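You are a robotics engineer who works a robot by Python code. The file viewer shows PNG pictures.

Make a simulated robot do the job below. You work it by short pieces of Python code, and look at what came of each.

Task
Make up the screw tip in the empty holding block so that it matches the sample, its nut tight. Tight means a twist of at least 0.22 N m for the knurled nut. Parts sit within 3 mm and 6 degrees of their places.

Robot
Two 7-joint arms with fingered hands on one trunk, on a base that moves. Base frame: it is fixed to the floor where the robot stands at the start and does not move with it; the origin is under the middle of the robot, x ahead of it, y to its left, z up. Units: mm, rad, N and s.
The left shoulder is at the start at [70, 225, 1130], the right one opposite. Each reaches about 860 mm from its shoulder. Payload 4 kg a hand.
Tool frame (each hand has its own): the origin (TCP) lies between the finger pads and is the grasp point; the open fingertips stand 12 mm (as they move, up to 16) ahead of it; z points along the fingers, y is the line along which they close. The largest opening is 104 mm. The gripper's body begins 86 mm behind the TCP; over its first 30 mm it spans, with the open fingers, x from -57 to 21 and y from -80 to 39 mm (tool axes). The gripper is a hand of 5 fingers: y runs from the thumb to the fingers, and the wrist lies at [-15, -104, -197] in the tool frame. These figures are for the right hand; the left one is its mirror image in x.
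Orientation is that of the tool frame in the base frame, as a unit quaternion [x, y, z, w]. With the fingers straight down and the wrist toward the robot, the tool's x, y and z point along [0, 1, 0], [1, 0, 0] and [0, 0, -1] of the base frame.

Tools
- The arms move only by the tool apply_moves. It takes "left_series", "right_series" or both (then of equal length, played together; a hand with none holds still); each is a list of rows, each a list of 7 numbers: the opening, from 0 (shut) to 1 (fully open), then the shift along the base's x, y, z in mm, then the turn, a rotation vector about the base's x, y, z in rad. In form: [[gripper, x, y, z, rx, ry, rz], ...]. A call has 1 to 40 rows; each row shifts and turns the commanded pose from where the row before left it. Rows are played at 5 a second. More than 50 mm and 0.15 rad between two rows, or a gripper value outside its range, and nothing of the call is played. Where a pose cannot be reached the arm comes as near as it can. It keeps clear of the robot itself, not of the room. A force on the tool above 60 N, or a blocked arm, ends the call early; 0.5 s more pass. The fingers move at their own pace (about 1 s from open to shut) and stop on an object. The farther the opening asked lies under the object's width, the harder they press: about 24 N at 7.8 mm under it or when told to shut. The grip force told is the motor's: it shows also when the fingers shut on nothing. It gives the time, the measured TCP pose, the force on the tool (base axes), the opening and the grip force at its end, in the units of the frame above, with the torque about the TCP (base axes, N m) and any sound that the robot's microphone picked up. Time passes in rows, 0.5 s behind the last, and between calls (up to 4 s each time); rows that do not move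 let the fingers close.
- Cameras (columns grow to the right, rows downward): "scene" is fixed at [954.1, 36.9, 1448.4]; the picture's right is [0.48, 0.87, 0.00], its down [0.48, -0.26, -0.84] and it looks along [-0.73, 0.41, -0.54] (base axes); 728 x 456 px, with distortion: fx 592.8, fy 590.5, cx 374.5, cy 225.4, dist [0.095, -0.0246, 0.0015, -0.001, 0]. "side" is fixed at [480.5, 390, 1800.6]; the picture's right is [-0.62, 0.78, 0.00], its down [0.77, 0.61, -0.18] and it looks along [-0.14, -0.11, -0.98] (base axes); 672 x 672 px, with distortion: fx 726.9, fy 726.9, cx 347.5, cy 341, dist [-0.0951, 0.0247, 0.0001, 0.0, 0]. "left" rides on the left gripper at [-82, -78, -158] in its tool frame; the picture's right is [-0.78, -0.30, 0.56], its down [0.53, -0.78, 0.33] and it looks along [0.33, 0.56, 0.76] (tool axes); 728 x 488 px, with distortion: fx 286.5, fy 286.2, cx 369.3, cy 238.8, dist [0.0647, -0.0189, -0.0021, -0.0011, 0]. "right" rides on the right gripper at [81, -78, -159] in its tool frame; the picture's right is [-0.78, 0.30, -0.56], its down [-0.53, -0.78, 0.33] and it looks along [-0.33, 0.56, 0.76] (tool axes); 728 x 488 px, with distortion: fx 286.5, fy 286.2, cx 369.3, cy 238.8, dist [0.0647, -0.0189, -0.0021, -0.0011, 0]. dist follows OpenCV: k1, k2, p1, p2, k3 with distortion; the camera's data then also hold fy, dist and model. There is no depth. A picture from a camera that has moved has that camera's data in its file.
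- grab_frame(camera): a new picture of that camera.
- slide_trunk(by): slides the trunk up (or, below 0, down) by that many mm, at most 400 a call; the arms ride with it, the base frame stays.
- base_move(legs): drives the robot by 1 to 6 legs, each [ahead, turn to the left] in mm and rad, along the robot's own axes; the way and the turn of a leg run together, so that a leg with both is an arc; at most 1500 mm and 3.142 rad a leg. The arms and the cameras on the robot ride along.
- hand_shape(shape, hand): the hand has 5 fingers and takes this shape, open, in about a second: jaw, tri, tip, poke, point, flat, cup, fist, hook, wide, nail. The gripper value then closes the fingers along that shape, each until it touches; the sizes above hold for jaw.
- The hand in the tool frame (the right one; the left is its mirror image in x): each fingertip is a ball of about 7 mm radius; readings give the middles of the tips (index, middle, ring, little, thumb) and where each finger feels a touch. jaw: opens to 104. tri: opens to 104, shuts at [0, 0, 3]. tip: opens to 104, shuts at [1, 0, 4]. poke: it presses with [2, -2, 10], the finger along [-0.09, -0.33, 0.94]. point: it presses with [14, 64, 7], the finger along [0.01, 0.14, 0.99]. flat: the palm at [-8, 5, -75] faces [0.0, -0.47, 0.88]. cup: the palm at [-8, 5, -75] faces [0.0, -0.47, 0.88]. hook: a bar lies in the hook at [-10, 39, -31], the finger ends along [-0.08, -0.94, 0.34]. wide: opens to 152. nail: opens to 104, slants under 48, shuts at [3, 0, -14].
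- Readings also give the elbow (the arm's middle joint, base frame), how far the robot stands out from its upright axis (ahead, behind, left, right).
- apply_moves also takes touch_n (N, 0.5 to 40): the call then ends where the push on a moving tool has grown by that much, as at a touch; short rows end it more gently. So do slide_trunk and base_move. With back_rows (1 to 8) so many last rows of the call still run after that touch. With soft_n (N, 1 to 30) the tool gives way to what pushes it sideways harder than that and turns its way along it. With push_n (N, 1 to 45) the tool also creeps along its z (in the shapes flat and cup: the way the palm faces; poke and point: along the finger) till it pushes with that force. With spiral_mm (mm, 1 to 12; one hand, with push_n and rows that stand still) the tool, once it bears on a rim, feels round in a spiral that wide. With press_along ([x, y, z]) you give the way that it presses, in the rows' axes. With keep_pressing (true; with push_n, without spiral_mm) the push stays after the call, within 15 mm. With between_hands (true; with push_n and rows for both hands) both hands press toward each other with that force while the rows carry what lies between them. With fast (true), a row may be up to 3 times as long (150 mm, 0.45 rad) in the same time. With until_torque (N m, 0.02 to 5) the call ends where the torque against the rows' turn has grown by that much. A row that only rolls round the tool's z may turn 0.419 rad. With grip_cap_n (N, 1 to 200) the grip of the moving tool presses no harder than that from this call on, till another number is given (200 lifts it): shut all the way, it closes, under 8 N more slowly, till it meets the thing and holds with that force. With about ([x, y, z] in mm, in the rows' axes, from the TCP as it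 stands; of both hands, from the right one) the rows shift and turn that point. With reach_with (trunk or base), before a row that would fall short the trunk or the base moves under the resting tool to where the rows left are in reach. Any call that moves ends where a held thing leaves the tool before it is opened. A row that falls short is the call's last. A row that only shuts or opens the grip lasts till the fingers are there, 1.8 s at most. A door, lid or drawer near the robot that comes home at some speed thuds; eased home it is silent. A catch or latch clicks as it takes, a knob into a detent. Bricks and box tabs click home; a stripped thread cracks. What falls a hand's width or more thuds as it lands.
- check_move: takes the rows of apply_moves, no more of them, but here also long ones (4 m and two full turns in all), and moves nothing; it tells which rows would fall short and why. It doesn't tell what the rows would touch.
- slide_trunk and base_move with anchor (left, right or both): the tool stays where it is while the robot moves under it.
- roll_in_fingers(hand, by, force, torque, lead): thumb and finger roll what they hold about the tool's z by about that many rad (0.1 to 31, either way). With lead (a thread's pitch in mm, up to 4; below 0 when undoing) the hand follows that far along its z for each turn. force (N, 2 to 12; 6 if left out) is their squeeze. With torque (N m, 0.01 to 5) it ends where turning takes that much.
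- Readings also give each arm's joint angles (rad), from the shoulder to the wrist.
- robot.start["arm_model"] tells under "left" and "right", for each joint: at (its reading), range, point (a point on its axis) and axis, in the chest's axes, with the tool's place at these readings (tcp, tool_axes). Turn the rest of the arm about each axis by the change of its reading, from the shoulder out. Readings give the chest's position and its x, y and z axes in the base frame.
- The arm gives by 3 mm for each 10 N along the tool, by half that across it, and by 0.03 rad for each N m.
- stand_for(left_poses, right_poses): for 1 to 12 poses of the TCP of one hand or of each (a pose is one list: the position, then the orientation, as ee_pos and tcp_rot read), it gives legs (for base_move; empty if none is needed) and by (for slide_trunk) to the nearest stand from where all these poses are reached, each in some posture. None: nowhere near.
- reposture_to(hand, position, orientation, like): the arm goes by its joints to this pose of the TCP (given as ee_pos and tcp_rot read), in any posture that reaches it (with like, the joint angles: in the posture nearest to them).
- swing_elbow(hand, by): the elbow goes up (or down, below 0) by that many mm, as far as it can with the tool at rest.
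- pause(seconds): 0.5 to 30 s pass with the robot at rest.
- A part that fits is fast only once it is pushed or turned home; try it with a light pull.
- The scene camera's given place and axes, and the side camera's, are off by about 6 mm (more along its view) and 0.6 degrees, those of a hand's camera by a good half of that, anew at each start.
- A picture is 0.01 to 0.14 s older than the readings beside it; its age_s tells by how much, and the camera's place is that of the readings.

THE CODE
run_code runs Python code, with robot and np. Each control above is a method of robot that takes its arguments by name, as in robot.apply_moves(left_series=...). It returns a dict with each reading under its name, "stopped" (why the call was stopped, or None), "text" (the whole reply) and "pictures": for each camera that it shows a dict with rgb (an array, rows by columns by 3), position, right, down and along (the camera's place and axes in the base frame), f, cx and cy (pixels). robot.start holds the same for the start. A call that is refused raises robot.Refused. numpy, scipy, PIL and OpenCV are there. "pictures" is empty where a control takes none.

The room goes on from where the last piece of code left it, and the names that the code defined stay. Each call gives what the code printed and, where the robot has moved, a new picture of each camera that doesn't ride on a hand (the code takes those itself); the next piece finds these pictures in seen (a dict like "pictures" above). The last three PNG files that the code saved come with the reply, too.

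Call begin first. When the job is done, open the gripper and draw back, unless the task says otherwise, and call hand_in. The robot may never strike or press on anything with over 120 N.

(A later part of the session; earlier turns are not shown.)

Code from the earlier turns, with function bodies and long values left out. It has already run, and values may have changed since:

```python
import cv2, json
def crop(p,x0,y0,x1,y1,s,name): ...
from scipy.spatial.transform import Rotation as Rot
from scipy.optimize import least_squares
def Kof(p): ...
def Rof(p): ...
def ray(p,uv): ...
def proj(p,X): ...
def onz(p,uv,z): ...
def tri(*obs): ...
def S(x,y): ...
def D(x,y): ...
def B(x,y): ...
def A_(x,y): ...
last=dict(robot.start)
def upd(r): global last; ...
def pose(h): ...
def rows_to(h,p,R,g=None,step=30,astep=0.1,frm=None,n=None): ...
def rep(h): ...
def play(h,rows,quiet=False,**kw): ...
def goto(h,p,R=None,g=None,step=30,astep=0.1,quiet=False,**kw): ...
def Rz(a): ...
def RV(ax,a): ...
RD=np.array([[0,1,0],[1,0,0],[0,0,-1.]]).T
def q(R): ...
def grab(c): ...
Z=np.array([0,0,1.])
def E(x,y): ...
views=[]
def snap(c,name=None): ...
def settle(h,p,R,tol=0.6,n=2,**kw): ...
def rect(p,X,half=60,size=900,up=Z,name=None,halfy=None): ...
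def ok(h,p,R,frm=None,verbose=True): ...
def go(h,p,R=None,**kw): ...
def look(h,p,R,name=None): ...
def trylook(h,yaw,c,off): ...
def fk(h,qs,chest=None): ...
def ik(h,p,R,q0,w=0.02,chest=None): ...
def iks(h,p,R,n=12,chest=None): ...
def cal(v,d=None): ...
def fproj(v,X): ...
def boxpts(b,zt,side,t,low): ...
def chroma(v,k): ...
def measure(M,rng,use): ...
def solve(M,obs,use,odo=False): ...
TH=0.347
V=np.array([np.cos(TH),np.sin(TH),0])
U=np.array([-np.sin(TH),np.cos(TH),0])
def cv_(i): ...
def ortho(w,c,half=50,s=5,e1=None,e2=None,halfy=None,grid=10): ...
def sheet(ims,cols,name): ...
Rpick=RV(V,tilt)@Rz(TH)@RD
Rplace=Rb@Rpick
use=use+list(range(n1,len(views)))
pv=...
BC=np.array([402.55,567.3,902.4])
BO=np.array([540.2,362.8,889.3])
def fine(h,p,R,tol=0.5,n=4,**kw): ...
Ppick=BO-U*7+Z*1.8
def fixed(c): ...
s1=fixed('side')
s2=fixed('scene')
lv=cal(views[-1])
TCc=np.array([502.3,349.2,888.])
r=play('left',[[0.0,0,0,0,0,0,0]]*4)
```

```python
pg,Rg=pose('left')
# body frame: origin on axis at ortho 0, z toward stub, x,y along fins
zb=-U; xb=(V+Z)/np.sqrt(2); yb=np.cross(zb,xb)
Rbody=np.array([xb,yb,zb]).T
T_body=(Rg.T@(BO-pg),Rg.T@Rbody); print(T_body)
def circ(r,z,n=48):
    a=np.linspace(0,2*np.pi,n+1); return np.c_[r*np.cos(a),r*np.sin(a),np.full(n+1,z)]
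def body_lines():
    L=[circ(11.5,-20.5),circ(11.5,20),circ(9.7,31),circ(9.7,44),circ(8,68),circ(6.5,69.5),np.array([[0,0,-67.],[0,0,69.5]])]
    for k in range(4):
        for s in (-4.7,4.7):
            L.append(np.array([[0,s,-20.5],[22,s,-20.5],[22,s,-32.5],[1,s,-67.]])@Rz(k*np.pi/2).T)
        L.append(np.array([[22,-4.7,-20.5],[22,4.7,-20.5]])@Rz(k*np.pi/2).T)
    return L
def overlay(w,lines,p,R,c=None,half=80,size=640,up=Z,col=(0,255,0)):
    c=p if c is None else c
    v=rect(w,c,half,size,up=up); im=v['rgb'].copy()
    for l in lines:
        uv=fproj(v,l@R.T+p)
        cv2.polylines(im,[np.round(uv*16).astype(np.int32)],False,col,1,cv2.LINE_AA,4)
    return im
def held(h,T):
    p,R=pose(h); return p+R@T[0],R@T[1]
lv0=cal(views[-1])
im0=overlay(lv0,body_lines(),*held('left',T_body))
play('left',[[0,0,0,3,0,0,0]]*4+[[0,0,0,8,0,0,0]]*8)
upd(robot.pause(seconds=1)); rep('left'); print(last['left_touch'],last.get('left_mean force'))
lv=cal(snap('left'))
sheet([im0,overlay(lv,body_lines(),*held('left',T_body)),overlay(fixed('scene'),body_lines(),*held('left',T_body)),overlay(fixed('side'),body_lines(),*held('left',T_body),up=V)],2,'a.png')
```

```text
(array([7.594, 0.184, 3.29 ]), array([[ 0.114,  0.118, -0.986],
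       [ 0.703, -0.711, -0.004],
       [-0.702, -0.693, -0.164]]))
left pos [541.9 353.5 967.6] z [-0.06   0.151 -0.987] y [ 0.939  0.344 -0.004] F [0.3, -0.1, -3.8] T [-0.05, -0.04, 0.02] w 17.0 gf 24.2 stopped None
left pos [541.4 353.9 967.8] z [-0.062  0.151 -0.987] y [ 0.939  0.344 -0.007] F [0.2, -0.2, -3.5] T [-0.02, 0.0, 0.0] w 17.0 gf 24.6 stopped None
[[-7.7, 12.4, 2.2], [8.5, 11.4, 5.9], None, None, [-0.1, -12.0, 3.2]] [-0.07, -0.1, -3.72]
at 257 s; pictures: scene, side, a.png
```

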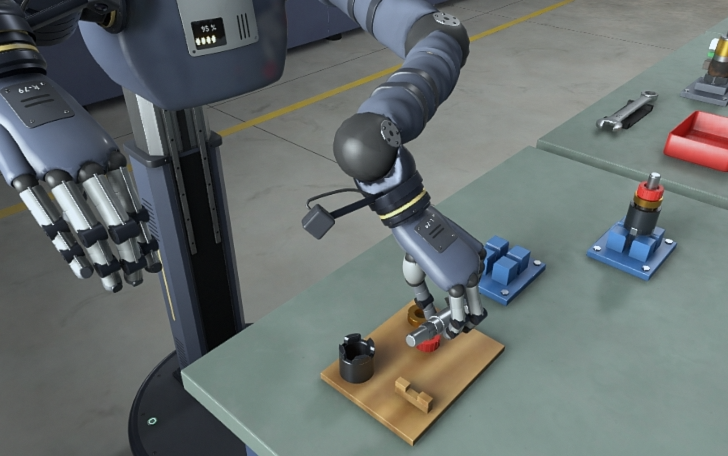

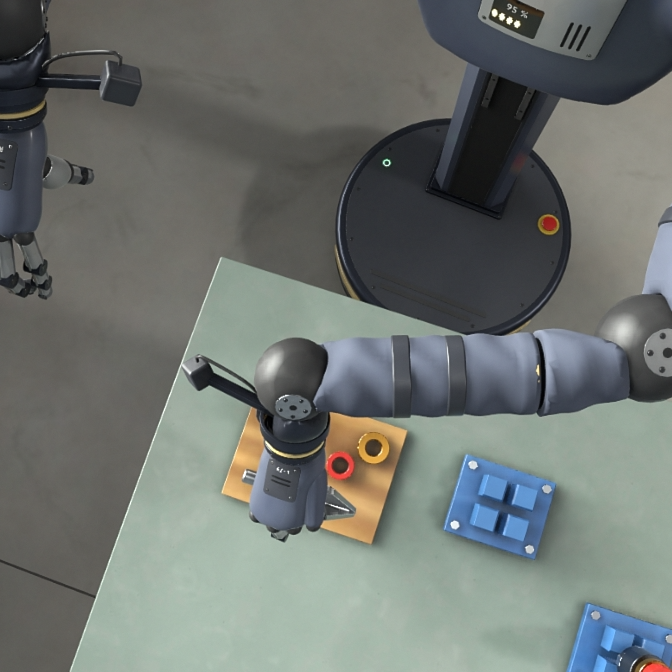

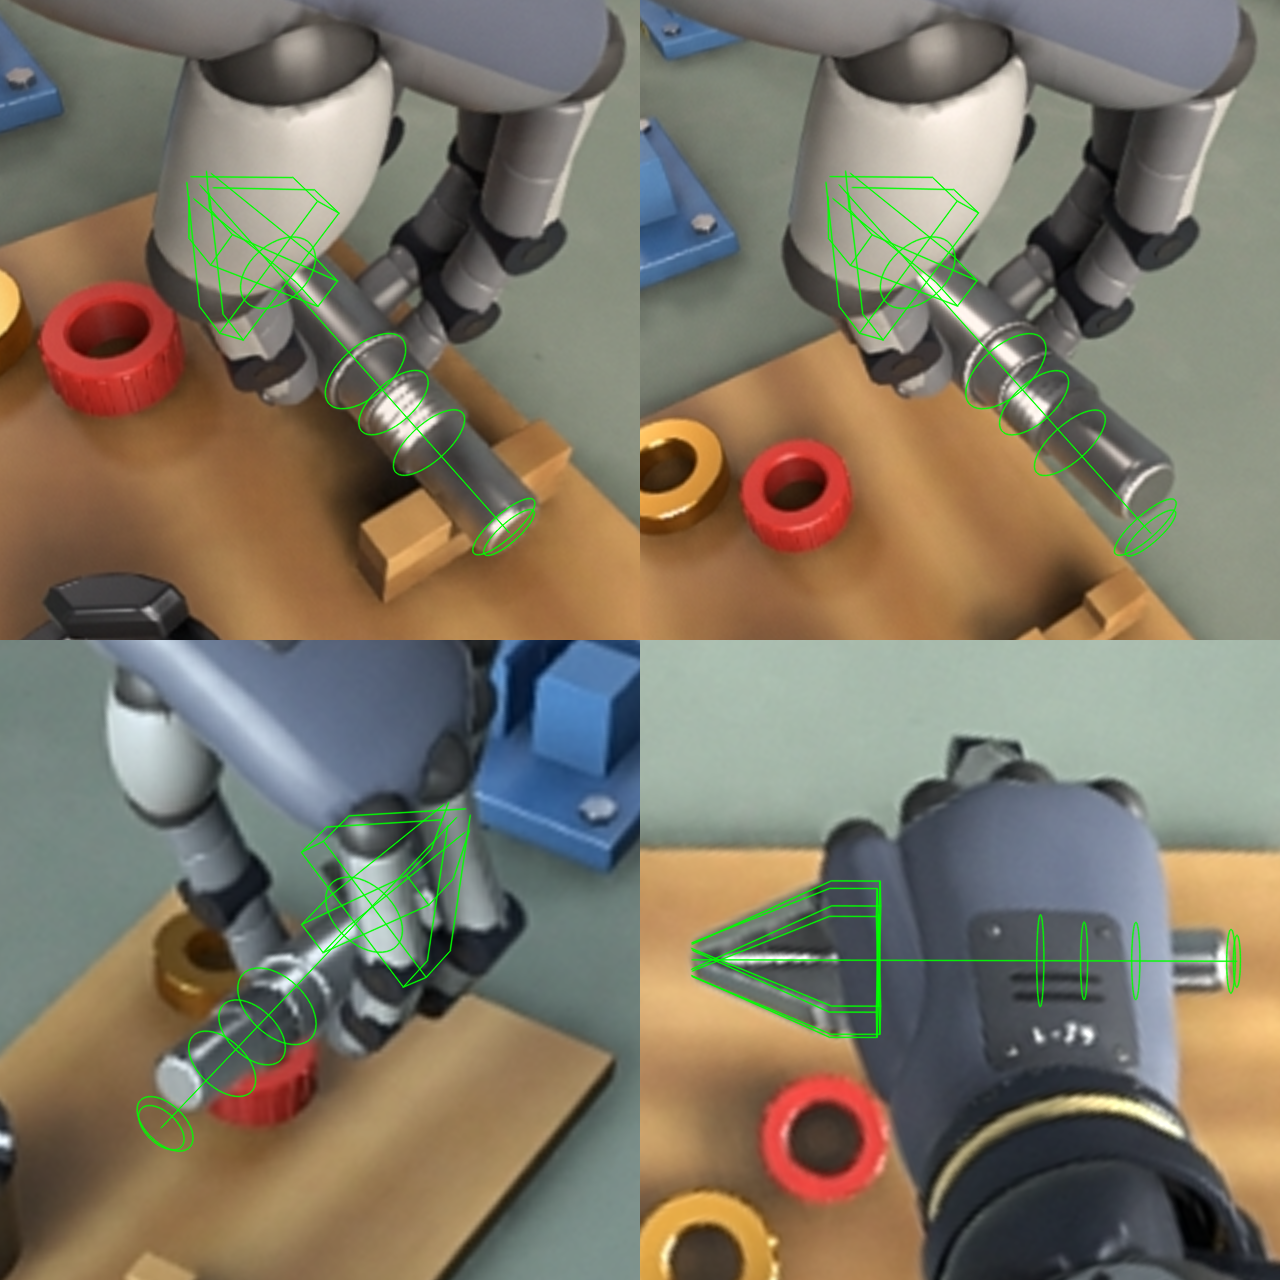

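```python
Rup=np.array([V,U,Z]).T   # upright body, fins along slots
def tool_for(T,p,R):
    Rt=R@T[1].T; return np.array(p)-Rt@T[0],Rt
cands=[tool_for(T_body,BC+Z*110,Rup@Rz(k*np.pi/2)) for k in range(4)]
kk=int(np.argmin([np.linalg.norm(Rot.from_matrix(c[1]@Rplace.T).as_rotvec()) for c in cands])); Rup=Rup@Rz(kk*np.pi/2)
pp,RR=cands[kk]; print(kk,pp,RR.T)
go('left',[510,420,1030],RV(V,-0.5)@Rpick,step=15,astep=0.06)
go('left',pp+Z*10,RR,step=12,astep=0.06)
upd(robot.pause(seconds=1)); rep('left'); print(last['left_touch'],last['left_joint angles'])
lv=cal(snap('left'))
sheet([overlay(lv,body_lines(),*held('left',T_body)),overlay(fixed('scene'),body_lines(),*held('left',T_body)),overlay(fixed('side'),body_lines(),*held('left',T_body),up=V),overlay(cal(snap('right')),body_lines(),*held('left',T_body))],2,'a.png')
```

```text
1 [ 400.68   568.023 1020.431] [[-0.15   0.067 -0.986]
 [ 0.429  0.903 -0.004]
 [ 0.891 -0.424 -0.164]]
left pos [ 510.4  420.5 1030.8] z [ 0.115 -0.293 -0.949] y [0.941 0.339 0.009] F [0.6, -0.1, -3.5] T [0.0, -0.04, 0.0] w 17.0 gf 23.8 stopped None
left pos [ 400.7  569.  1030.2] z [ 0.889 -0.429 -0.16 ] y [ 0.434  0.901 -0.008] F [0.5, -0.5, -3.0] T [0.02, 0.0, 0.0] w 17.1 gf 23.9 stopped None
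left pos [ 400.7  568.8 1030.1] z [ 0.889 -0.429 -0.16 ] y [ 0.434  0.901 -0.008] F [0.0, -0.5, -3.1] T [0.0, 0.04, -0.01] w 17.5 gf 24.0 stopped None
[[-7.5, 12.9, 3.2], [7.7, 10.5, 4.3], None, None, [-2.0, -11.9, 2.7]] [0.145, 0.801, -0.632, 2.143, -0.534, -0.791, 2.744]
at 266 s; pictures: scene, side, a.png
```

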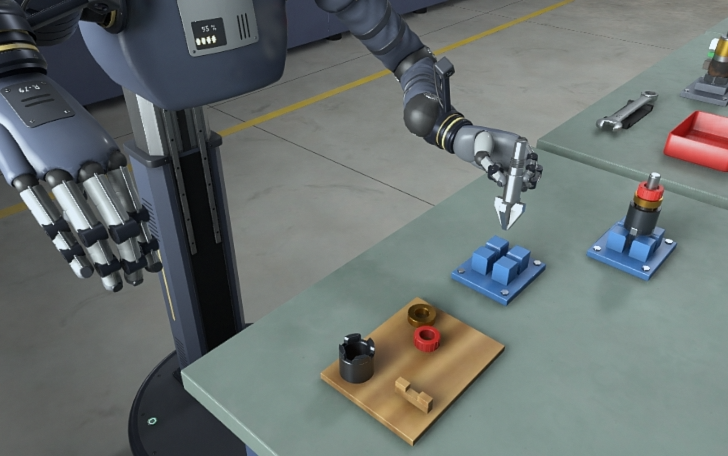

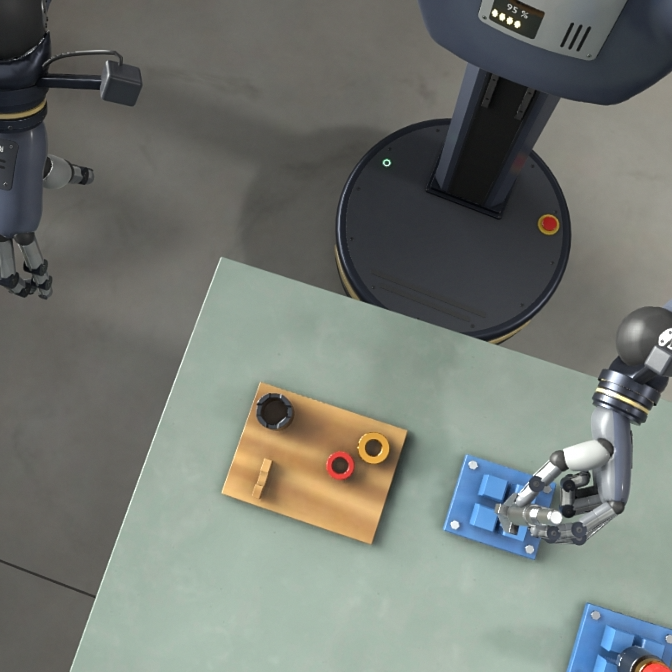

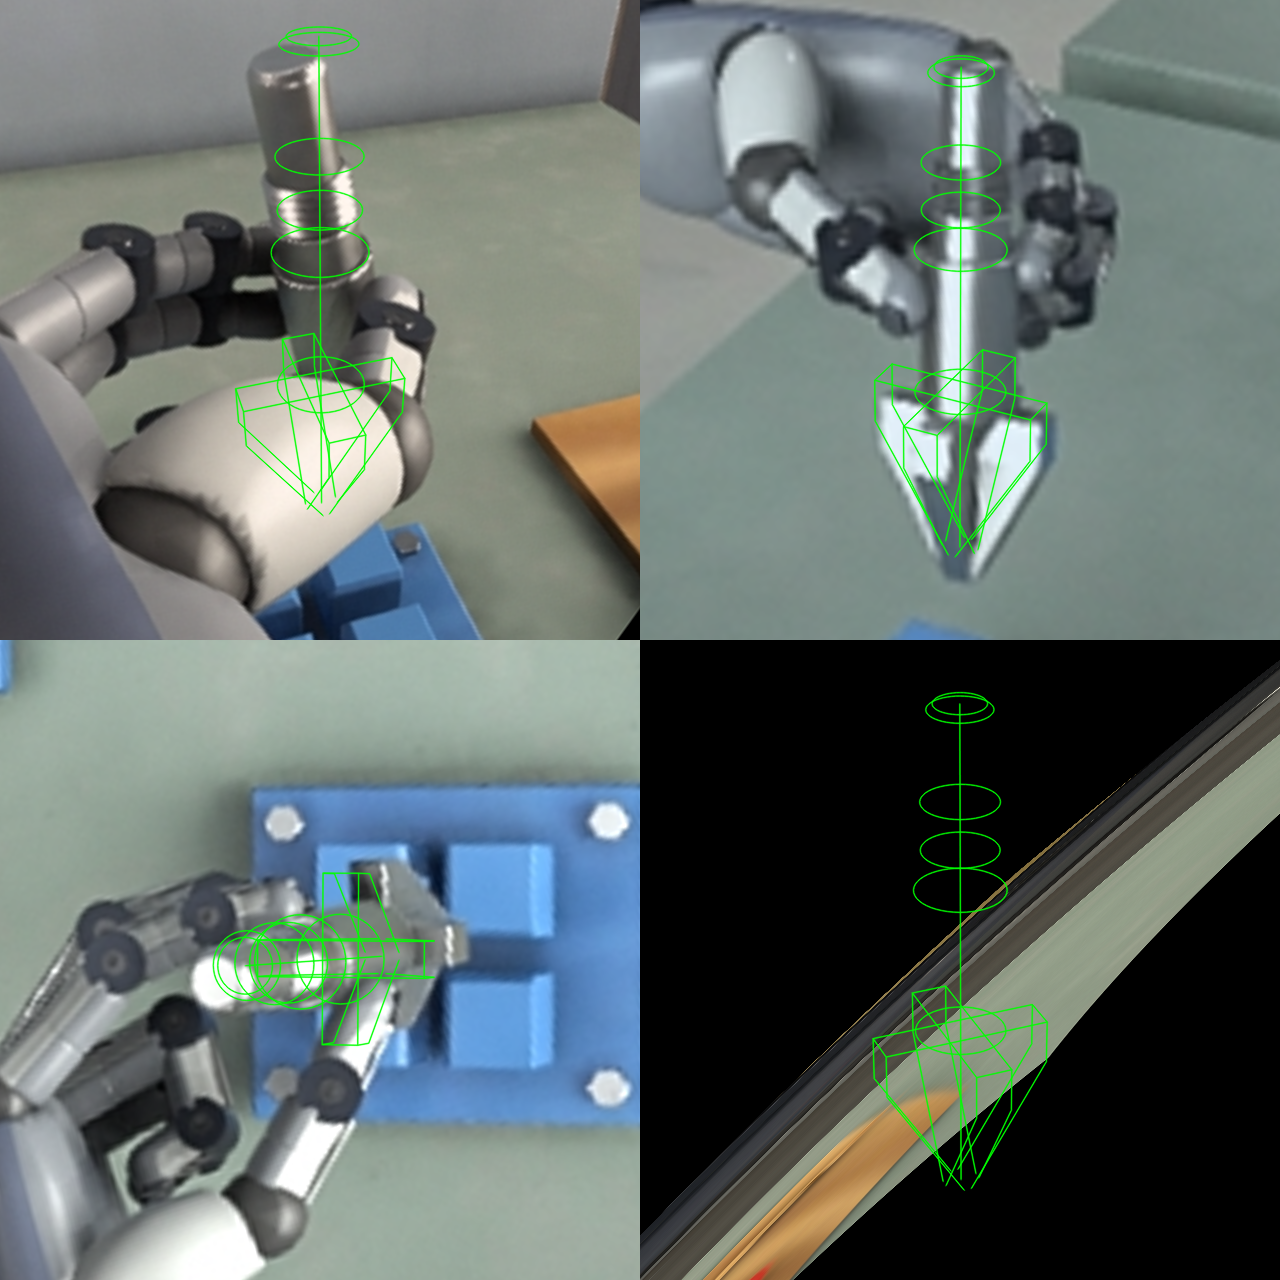

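```python
def repost(h,p,R,q0):
    x,e,m=ik(h,np.array(p,float),R,np.array(q0,float),w=0.002); print('ik',x,round(e,3),round(m,2))
    r=upd(robot.reposture_to(hand=h,position=list(map(float,p)),orientation=q(R),like=list(map(float,x))))
    rep(h); print(last[h+'_joint angles'],last[h+'_elbow'])
repost('right',[490,80,1170],Rz(TH+0.3)@RD,[1.5,0.8,-1.4,1.9,1.1,-1.4,0.5])
upd(robot.hand_shape(shape='tri',hand='right'))
Rv=Rz(TH+1.0)@RV([0,1,0],-0.9)@RD
pvw=BC+Z*95-Rv[:,0]*110-Rz(TH+1.0)[:,0]*10
print(pvw); iks('right',pvw,Rv)
print(ok('right',pvw+Z*60-Rz(TH+1.0)[:,0]*120,Rv))
```

```text
ik [ 1.572  1.31  -1.222  1.987  1.507 -1.278  0.337] 0.0 0.53
right pos [ 490.    80.8 1170.4] z [ 0.003  0.001 -1.   ] y [0.798 0.602 0.003] F [0.0, -0.4, -0.5] T [0.02, -0.01, 0.0] w 103.7 gf 0.1 stopped None
[1.459, 1.3, -1.103, 1.991, 1.478, -1.297, 0.337] [240.4, -226.7, 1261.6]
[507.587 533.137 997.4  ]
   [ 0.966  0.291 -1.268  1.189 -0.171  0.237  1.152] margin 0.69 elbow [ 327.104   46.003 1086.189]
   [ 0.686  0.104 -0.688  1.188  1.78  -0.498 -1.271] margin 0.51 elbow [ 266.407   85.083 1019.02 ]
   [ 1.148  0.315 -1.594  1.187 -2.384 -0.295 -2.676] margin 0.33 elbow [ 351.656   46.006 1132.282]
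True
at 272 s; pictures: scene, side
```

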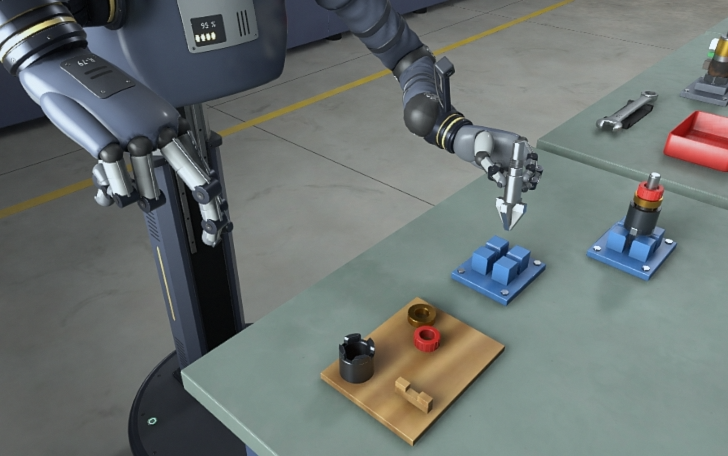

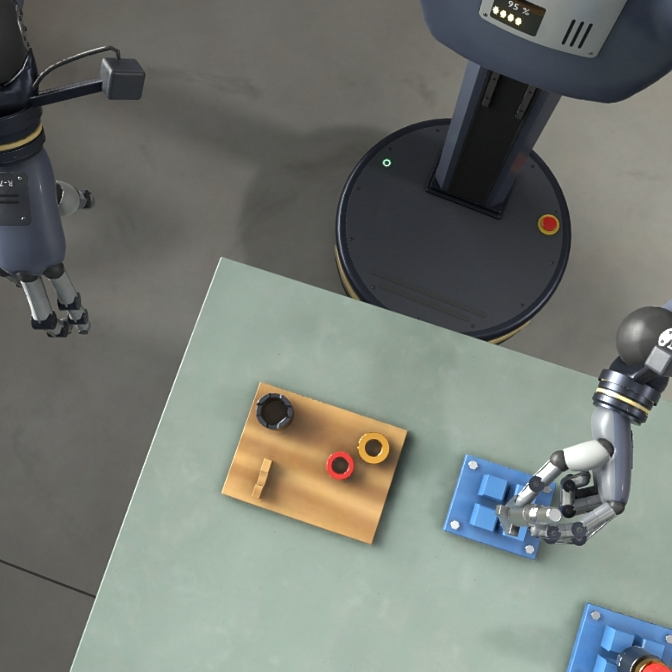

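```python
sc1=fixed('scene'); sd1=fixed('side')
Rv=Rz(TH+0.95)@RV([0,1,0],-0.9)@RD
hv=Rz(TH+0.95)[:,0]
pvw=BC+Z*80-Rv[:,0]*95-hv*45
go('right',pvw+Z*80-hv*120,Rv,g=0.1)
go('right',pvw,Rv,step=20)
upd(robot.pause(seconds=1)); print(last['right_elbow'],last['right_joint angles'])
rv=cal(snap('right','b.png')); lv=cal(snap('left')); sd1=fixed('side')
pb,Rb_=held('left',T_body)
vr=rect(rv,pb-Z*10,90,1000,name='a.png')
```

```text
right pos [ 446.7  382.7 1061. ] z [ 0.215  0.755 -0.62 ] y [0.167 0.597 0.785] F [-0.1, 0.9, 0.6] T [-0.05, 0.0, -0.02] w 10.3 gf 0.1 stopped None
right pos [485.2 497.8 983.5] z [ 0.21   0.755 -0.622] y [0.169 0.598 0.783] F [0.2, 0.7, -0.7] T [-0.03, 0.02, -0.04] w 10.3 gf 0.1 stopped None
[325.1, 2.8, 1090.4] [0.962, 0.431, -1.393, 1.396, 0.733, 0.161, 0.305]
at 278 s; pictures: scene, side, b.png, a.png
```

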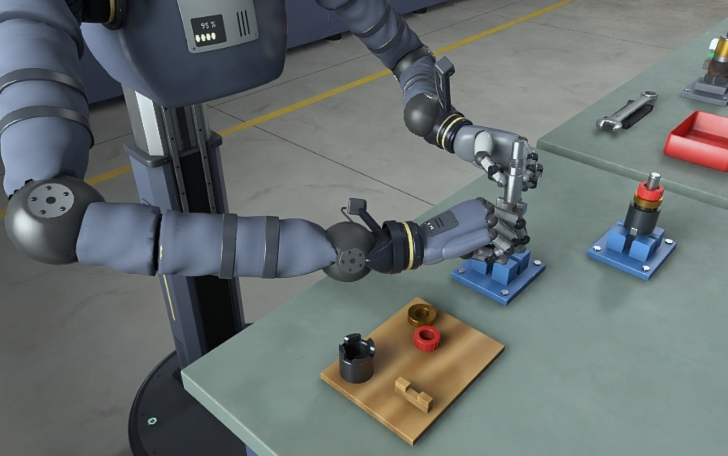

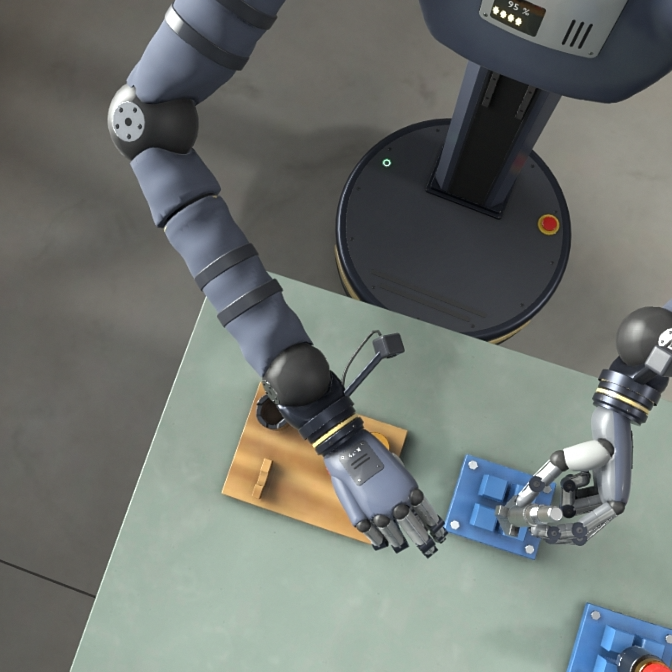

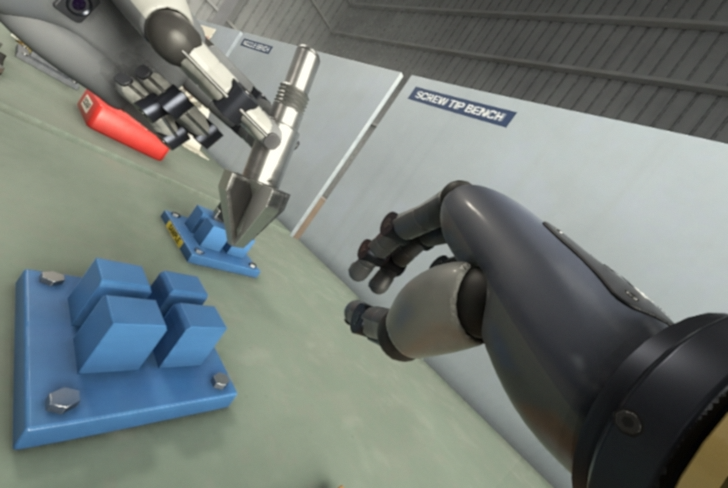

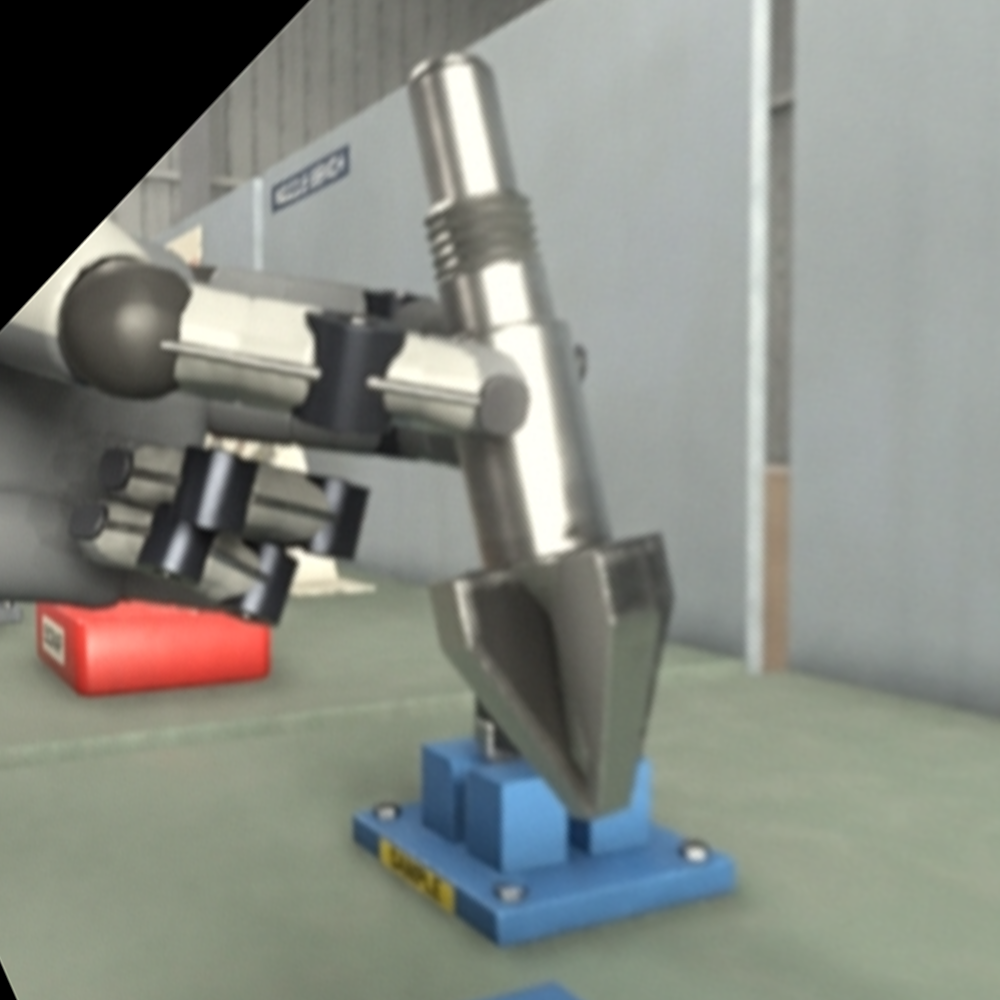

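```python
vl=rect(lv,pb+Z*30,50,700); vs=rect(sd1,pb,50,700,up=V); vc=rect(sc1,pb,80,700); vr2=rect(rv,pb-Z*40,40,700)
sheet([vl['rgb'],vs['rgb'],vc['rgb'],vr2['rgb']],2,'a.png')
```

```text
at 278 s; pictures: a.png
```

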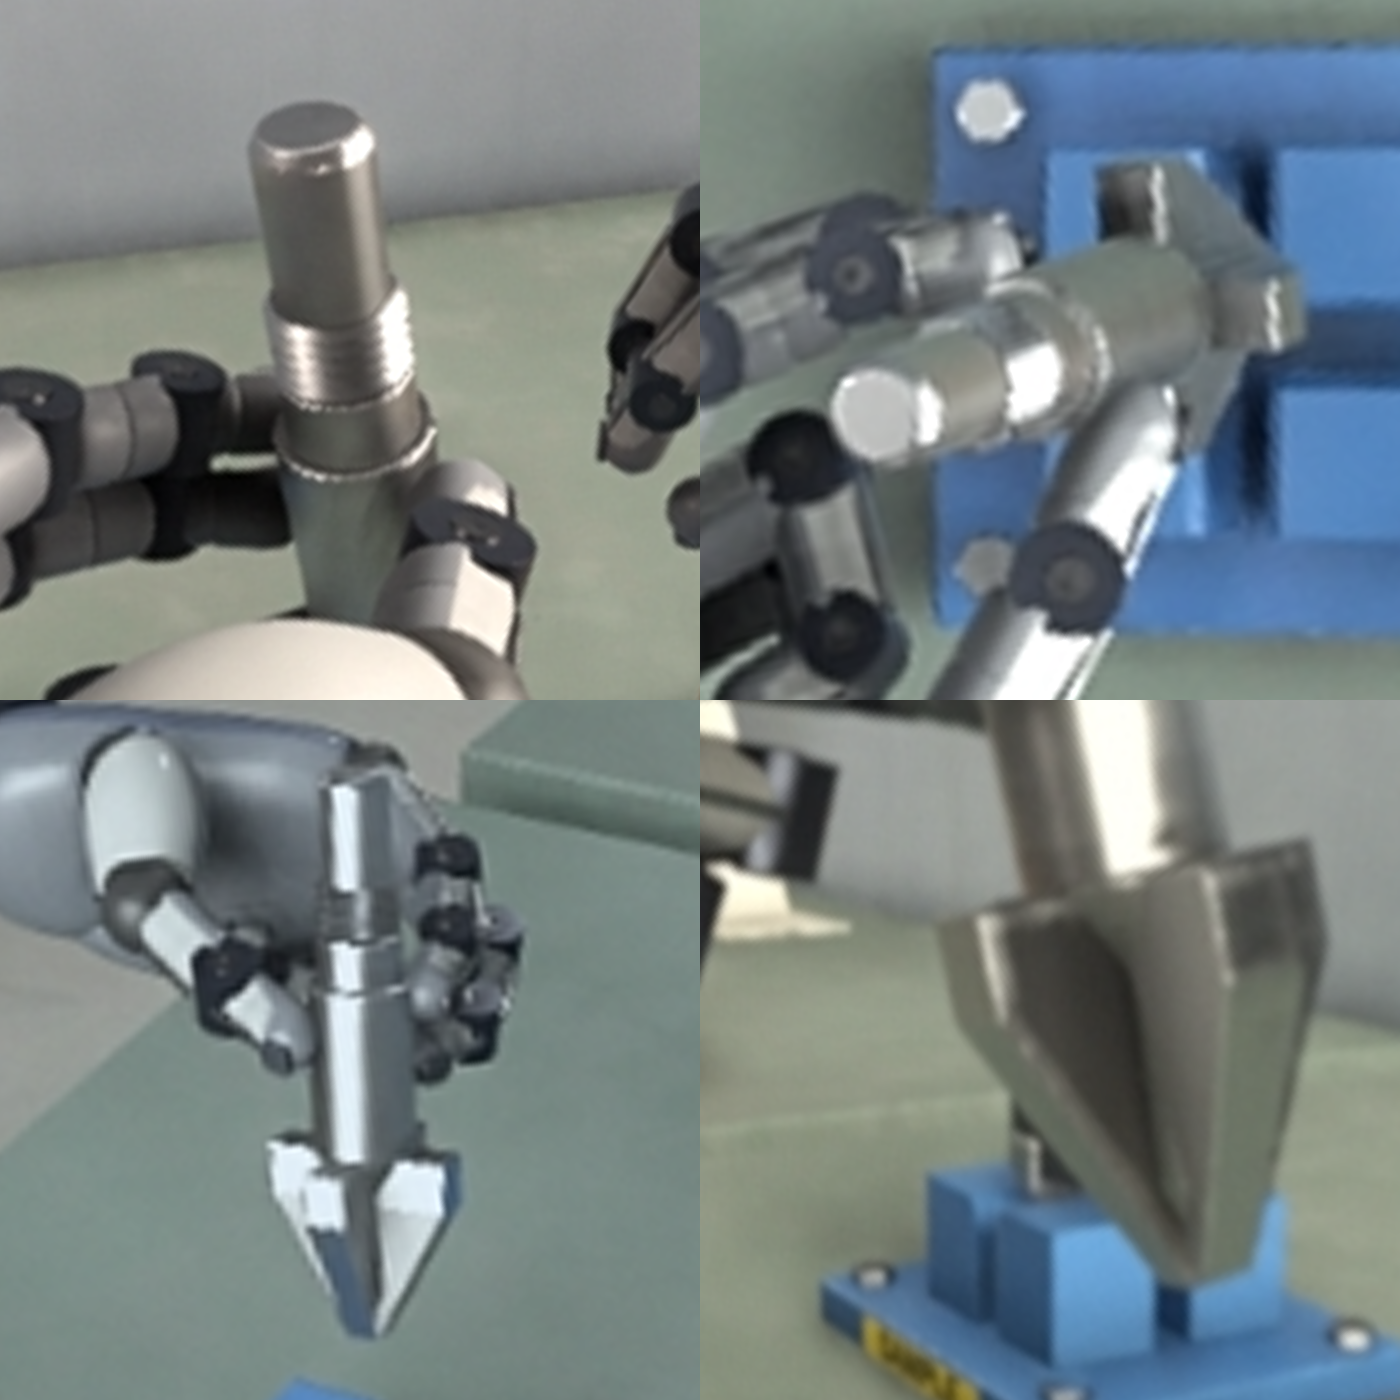

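```python
def fitpose(pts,p0,R0):
    def f(x):
        R=Rot.from_rotvec(x[3:]).as_matrix()@R0; out=[]
        for v,X,uv in pts:
            P=R@np.array(X,float)+p0+x[:3]
            out.append((fproj(v,P[None])[0]-uv)*np.linalg.norm(P-v['position'])/v['f'])
        return np.concatenate(out)
    s=least_squares(f,np.zeros(6)); print('res mm',s.fun.reshape(-1,2).round(1).tolist())
    return p0+s.x[:3],Rot.from_rotvec(s.x[3:]).as_matrix()@R0
def fin(d,z,r=22): return Rup.T@d*r+np.array([0,0,z])
pts=[(vl,[0,0,69.5],(310,126)),(vl,[0,0,20],(355,443)),(vs,[0,0,69.5],(176,416)),(vs,fin(-U,-20.5),(575,314)),(vs,fin(V,-20.5),(430,168)),
 (vr2,fin(-U,-20.5),(548,162)),(vr2,fin(-U,-32.5),(565,262)),(vr2,fin(-V,-20.5),(268,218)),(vr2,[0,0,-67],(500,570)),(vr,[0,0,69.5],(448,63)),(vr,[0,0,20],(515,333))]
pb,Rb_=fitpose(pts,*held('left',T_body))
print(pb,Rb_[:,2],np.degrees(Rot.from_matrix(Rb_@Rup.T).as_rotvec()))
pg,Rg=pose('left'); T_body=(Rg.T@(pb-pg),Rg.T@Rb_); print(T_body)
sheet([overlay(lv,body_lines(),pb,Rb_),overlay(sc1,body_lines(),pb,Rb_),overlay(sd1,body_lines(),pb,Rb_,up=V),overlay(rv,body_lines(),pb,Rb_)],2,'a.png')
pp,RR=tool_for(T_body,[BC[0],BC[1],870.4+67],Rup); print(pp,RR.T)
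print('wrist',pp+RR@np.array([15,-104,-197]))
```

```text
res mm [[0.4, -1.5], [0.6, -4.0], [-0.4, -0.2], [0.3, -0.5], [-0.6, -0.7], [-0.2, -0.0], [0.4, 1.7], [-1.5, 0.3], [1.0, 1.9], [-0.7, 0.7], [-2.5, 0.6]]
[ 406.248  564.777 1021.982] [-0.188  0.11   0.976] [ -6.527 -10.727   1.839]
(array([ 7.12 , -1.424,  8.12 ]), array([[ 0.279,  0.243, -0.929],
       [ 0.676, -0.737,  0.01 ],
       [-0.682, -0.631, -0.37 ]]))
[398.815 570.745 947.035] [[-0.324  0.18  -0.929]
 [ 0.463  0.886  0.01 ]
 [ 0.825 -0.427 -0.37 ]]
wrist [ 183.263  565.3   1004.982]
at 278 s; pictures: a.png
```

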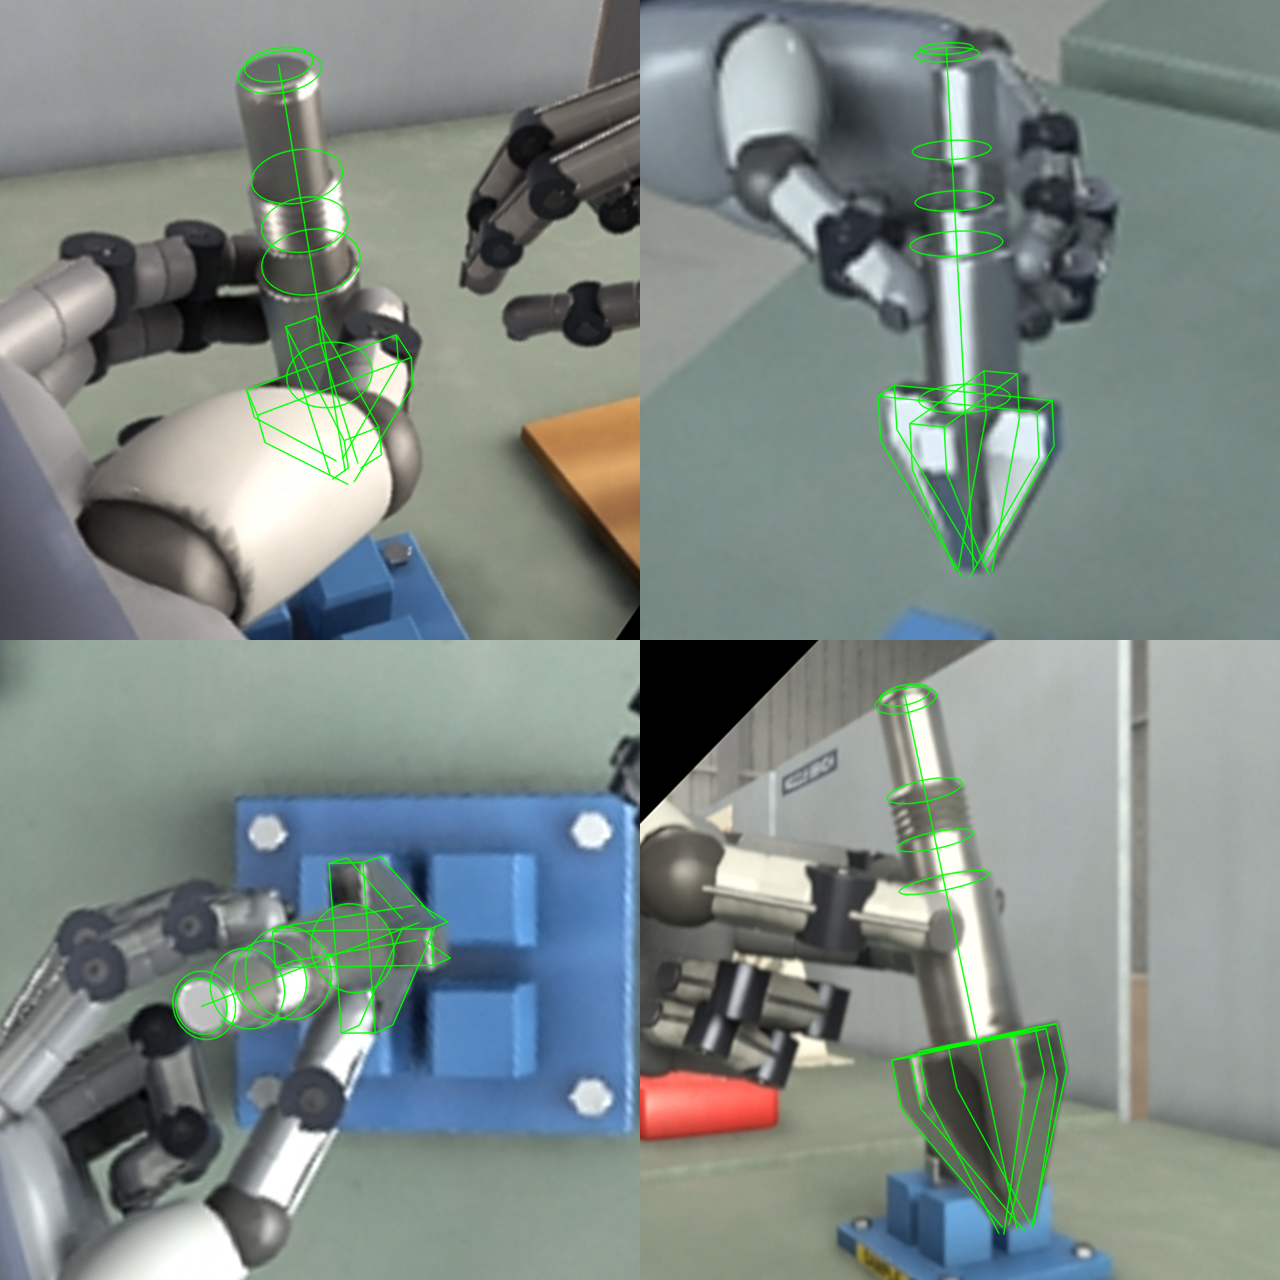

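```python
RB=np.array([V,U,Z]).T
def block_lines():
    L=[np.array([[50,60,-32],[-50,60,-32],[-50,-60,-32],[50,-60,-32],[50,60,-32.]])]
    for sx in(1,-1):
        for sy in (1,-1):
            L.append(np.array([[7.7,7.7,0],[32,7.7,0],[32,32,0],[7.7,32,0],[7.7,7.7,0.]])*[sx,sy,1])
    return L
def overlay2(w,items,c,half=60,size=700,up=Z):
    v=rect(w,c,half,size,up=up); im=v['rgb'].copy()
    for lines,p,R,col in items:
        for l in lines:
            uv=fproj(v,l@R.T+p)
            cv2.polylines(im,[np.round(uv*16).astype(np.int32)],False,col,1,cv2.LINE_AA,4)
    return im
pp,RR=tool_for(T_body,BC+Z*(67+12),Rup)
go('left',pp,RR,step=8,astep=0.04)
fine('left',pp,RR,n=2); print(last['left_touch'],last['left_joint angles'])
def show(names=('right','side','left','scene'),c=None,half=70,items=None,name='a.png'):
    global CW
    CW={}
    ims=[]
    for n in names:
        w=cal(snap(n)) if n in('left','right') else fixed(n); CW[n]=w
        ims.append(overlay2(w,items,c,half,up=V if n=='side' else Z))
    sheet(ims,2,name)
show(c=BC+Z*65,half=90,items=[(body_lines(),*held('left',T_body),(0,255,0)),(block_lines(),BC,RB,(255,255,0))])
```

```text
left pos [398.2 569.6 991.1] z [ 0.824 -0.424 -0.375] y [0.461 0.888 0.009] F [0.2, -0.9, -3.5] T [0.04, 0.05, 0.03] w 17.8 gf 23.4 stopped None
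left pos [398.5 570.3 992. ] z [ 0.826 -0.422 -0.374] y [0.461 0.887 0.016] F [-1.0, -0.1, -3.5] T [0.01, 0.0, 0.02] w 17.8 gf 23.8 stopped None
[[-7.9, 12.1, 3.4], [7.4, 11.4, 4.1], None, None, [-0.9, -10.8, 3.2]] [0.187, 0.826, -0.675, 2.117, -0.337, -0.845, 2.494]
at 282 s; pictures: scene, side, a.png
```

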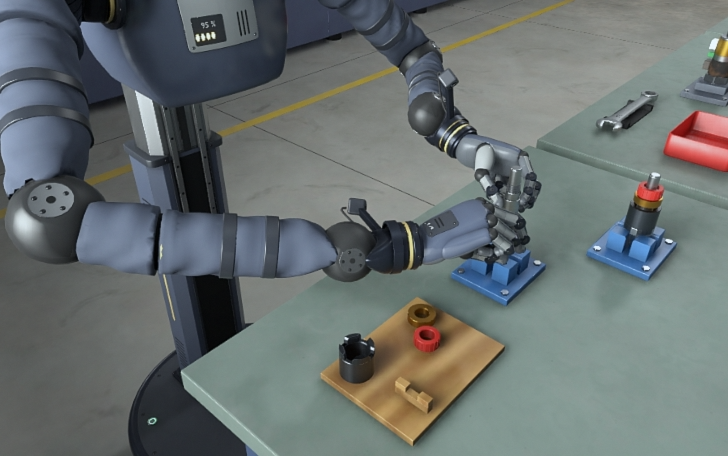

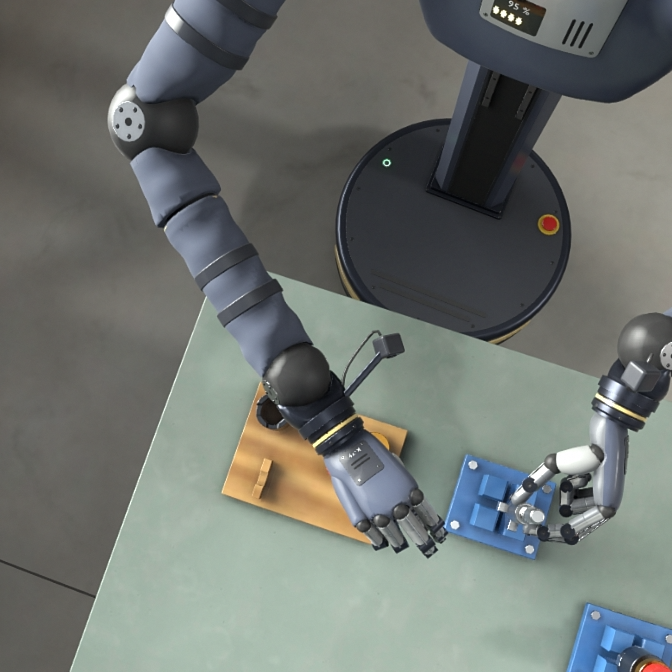

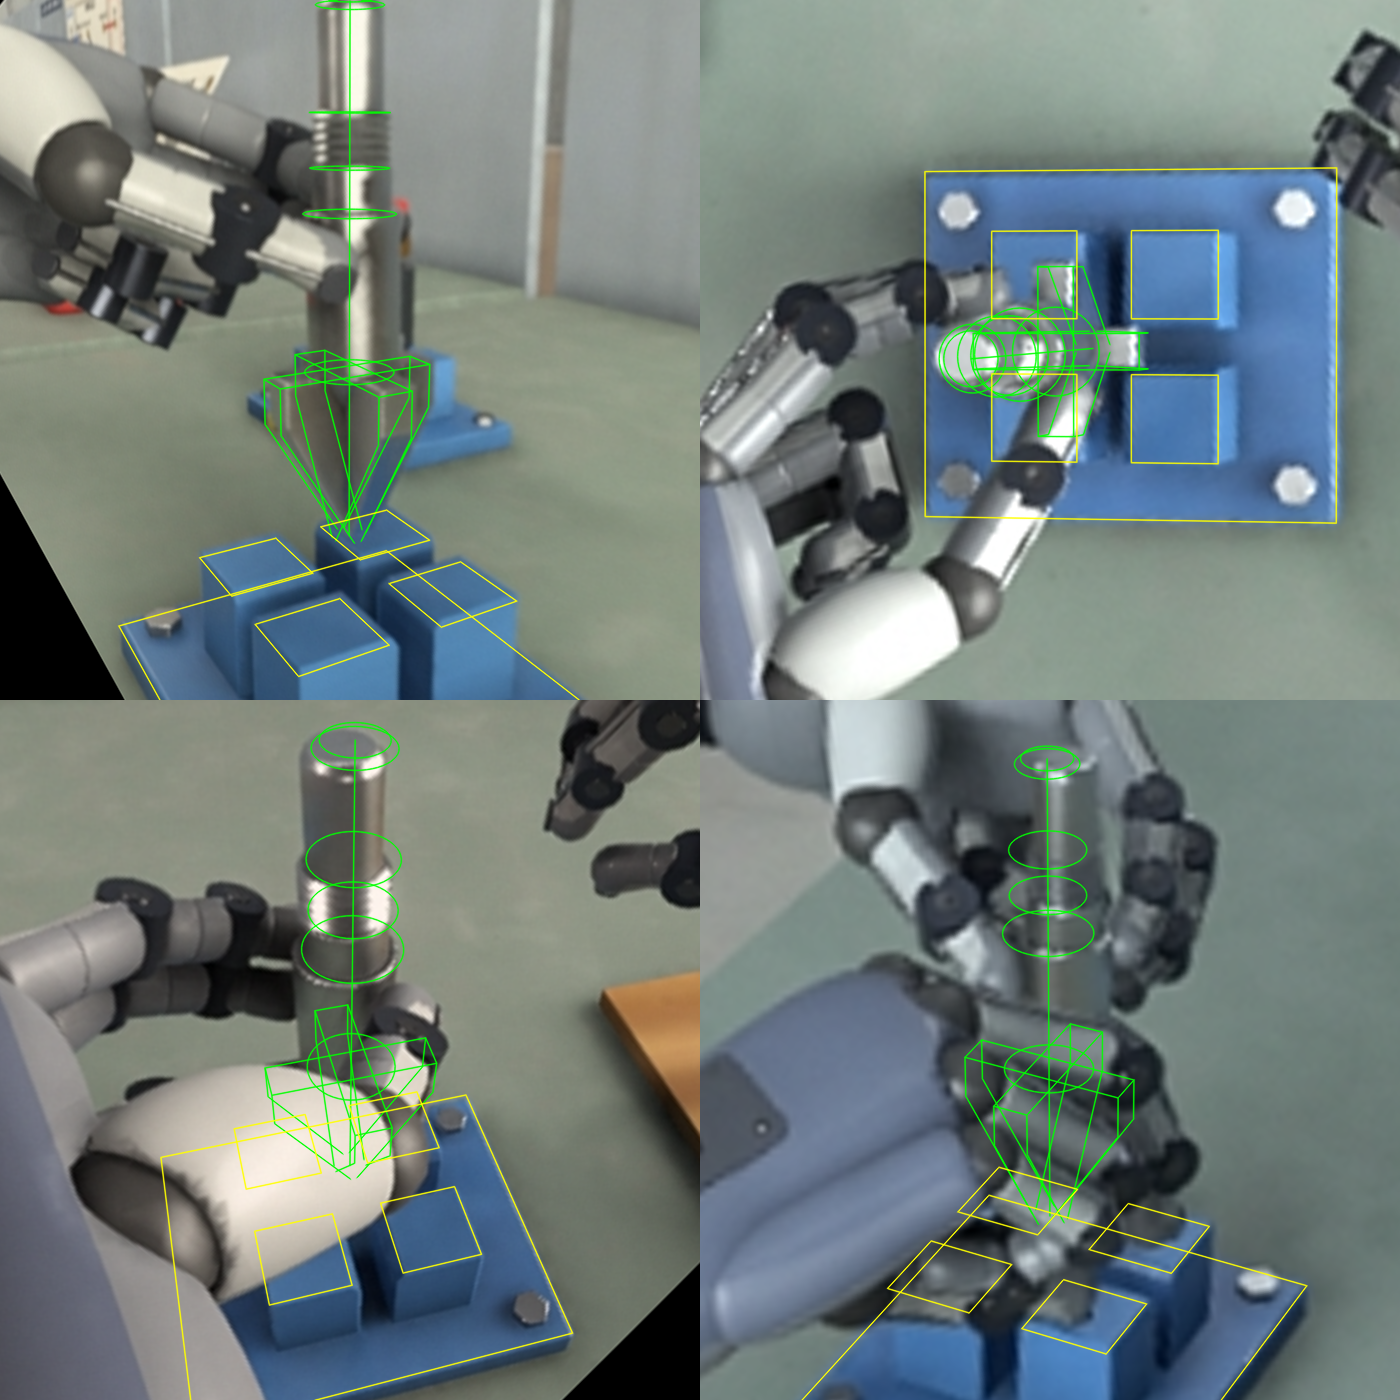

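```python
pb,Rb_=held('left',T_body); pg,Rg=pose('left'); T_body=(Rg.T@(pb+1.4*U+0.3*V-0.7*Z-pg),T_body[1])
pp,RR=tool_for(T_body,BC+Z*(67+5),Rup)
fine('left',pp,RR,n=2)
r=play('left',[[0,0,0,-1.5,0,0,0]]*12,touch_n=3)
print(held('left',T_body)[0]-BC-Z*67, last['left_touch'])
show(c=BC+Z*45,half=80,items=[(body_lines(),*held('left',T_body),(0,255,0)),(block_lines(),BC,RB,(255,255,0))])
```

```text
left pos [398.4 569.6 984. ] z [ 0.826 -0.425 -0.37 ] y [0.46  0.888 0.007] F [-0.4, -0.6, -4.2] T [0.01, 0.04, 0.02] w 17.8 gf 23.6 stopped None
left pos [396.9 568.1 973.2] z [ 0.826 -0.427 -0.368] y [0.461 0.887 0.006] F [0.1, -0.1, -1.6] T [0.04, -0.02, 0.01] w 16.7 gf 24.3 stopped stopped in row 10 (left hand): the force on the tool changed by as much as was asked; the commanded pose now lies on the row's line, as far along as the tool got
[-2.092 -1.276 -6.533] [[-9.0, 12.3, 3.6], [9.1, 10.3, 5.0], None, None, [-1.1, -10.8, 3.7]]
at 286 s; pictures: scene, side, a.png
```

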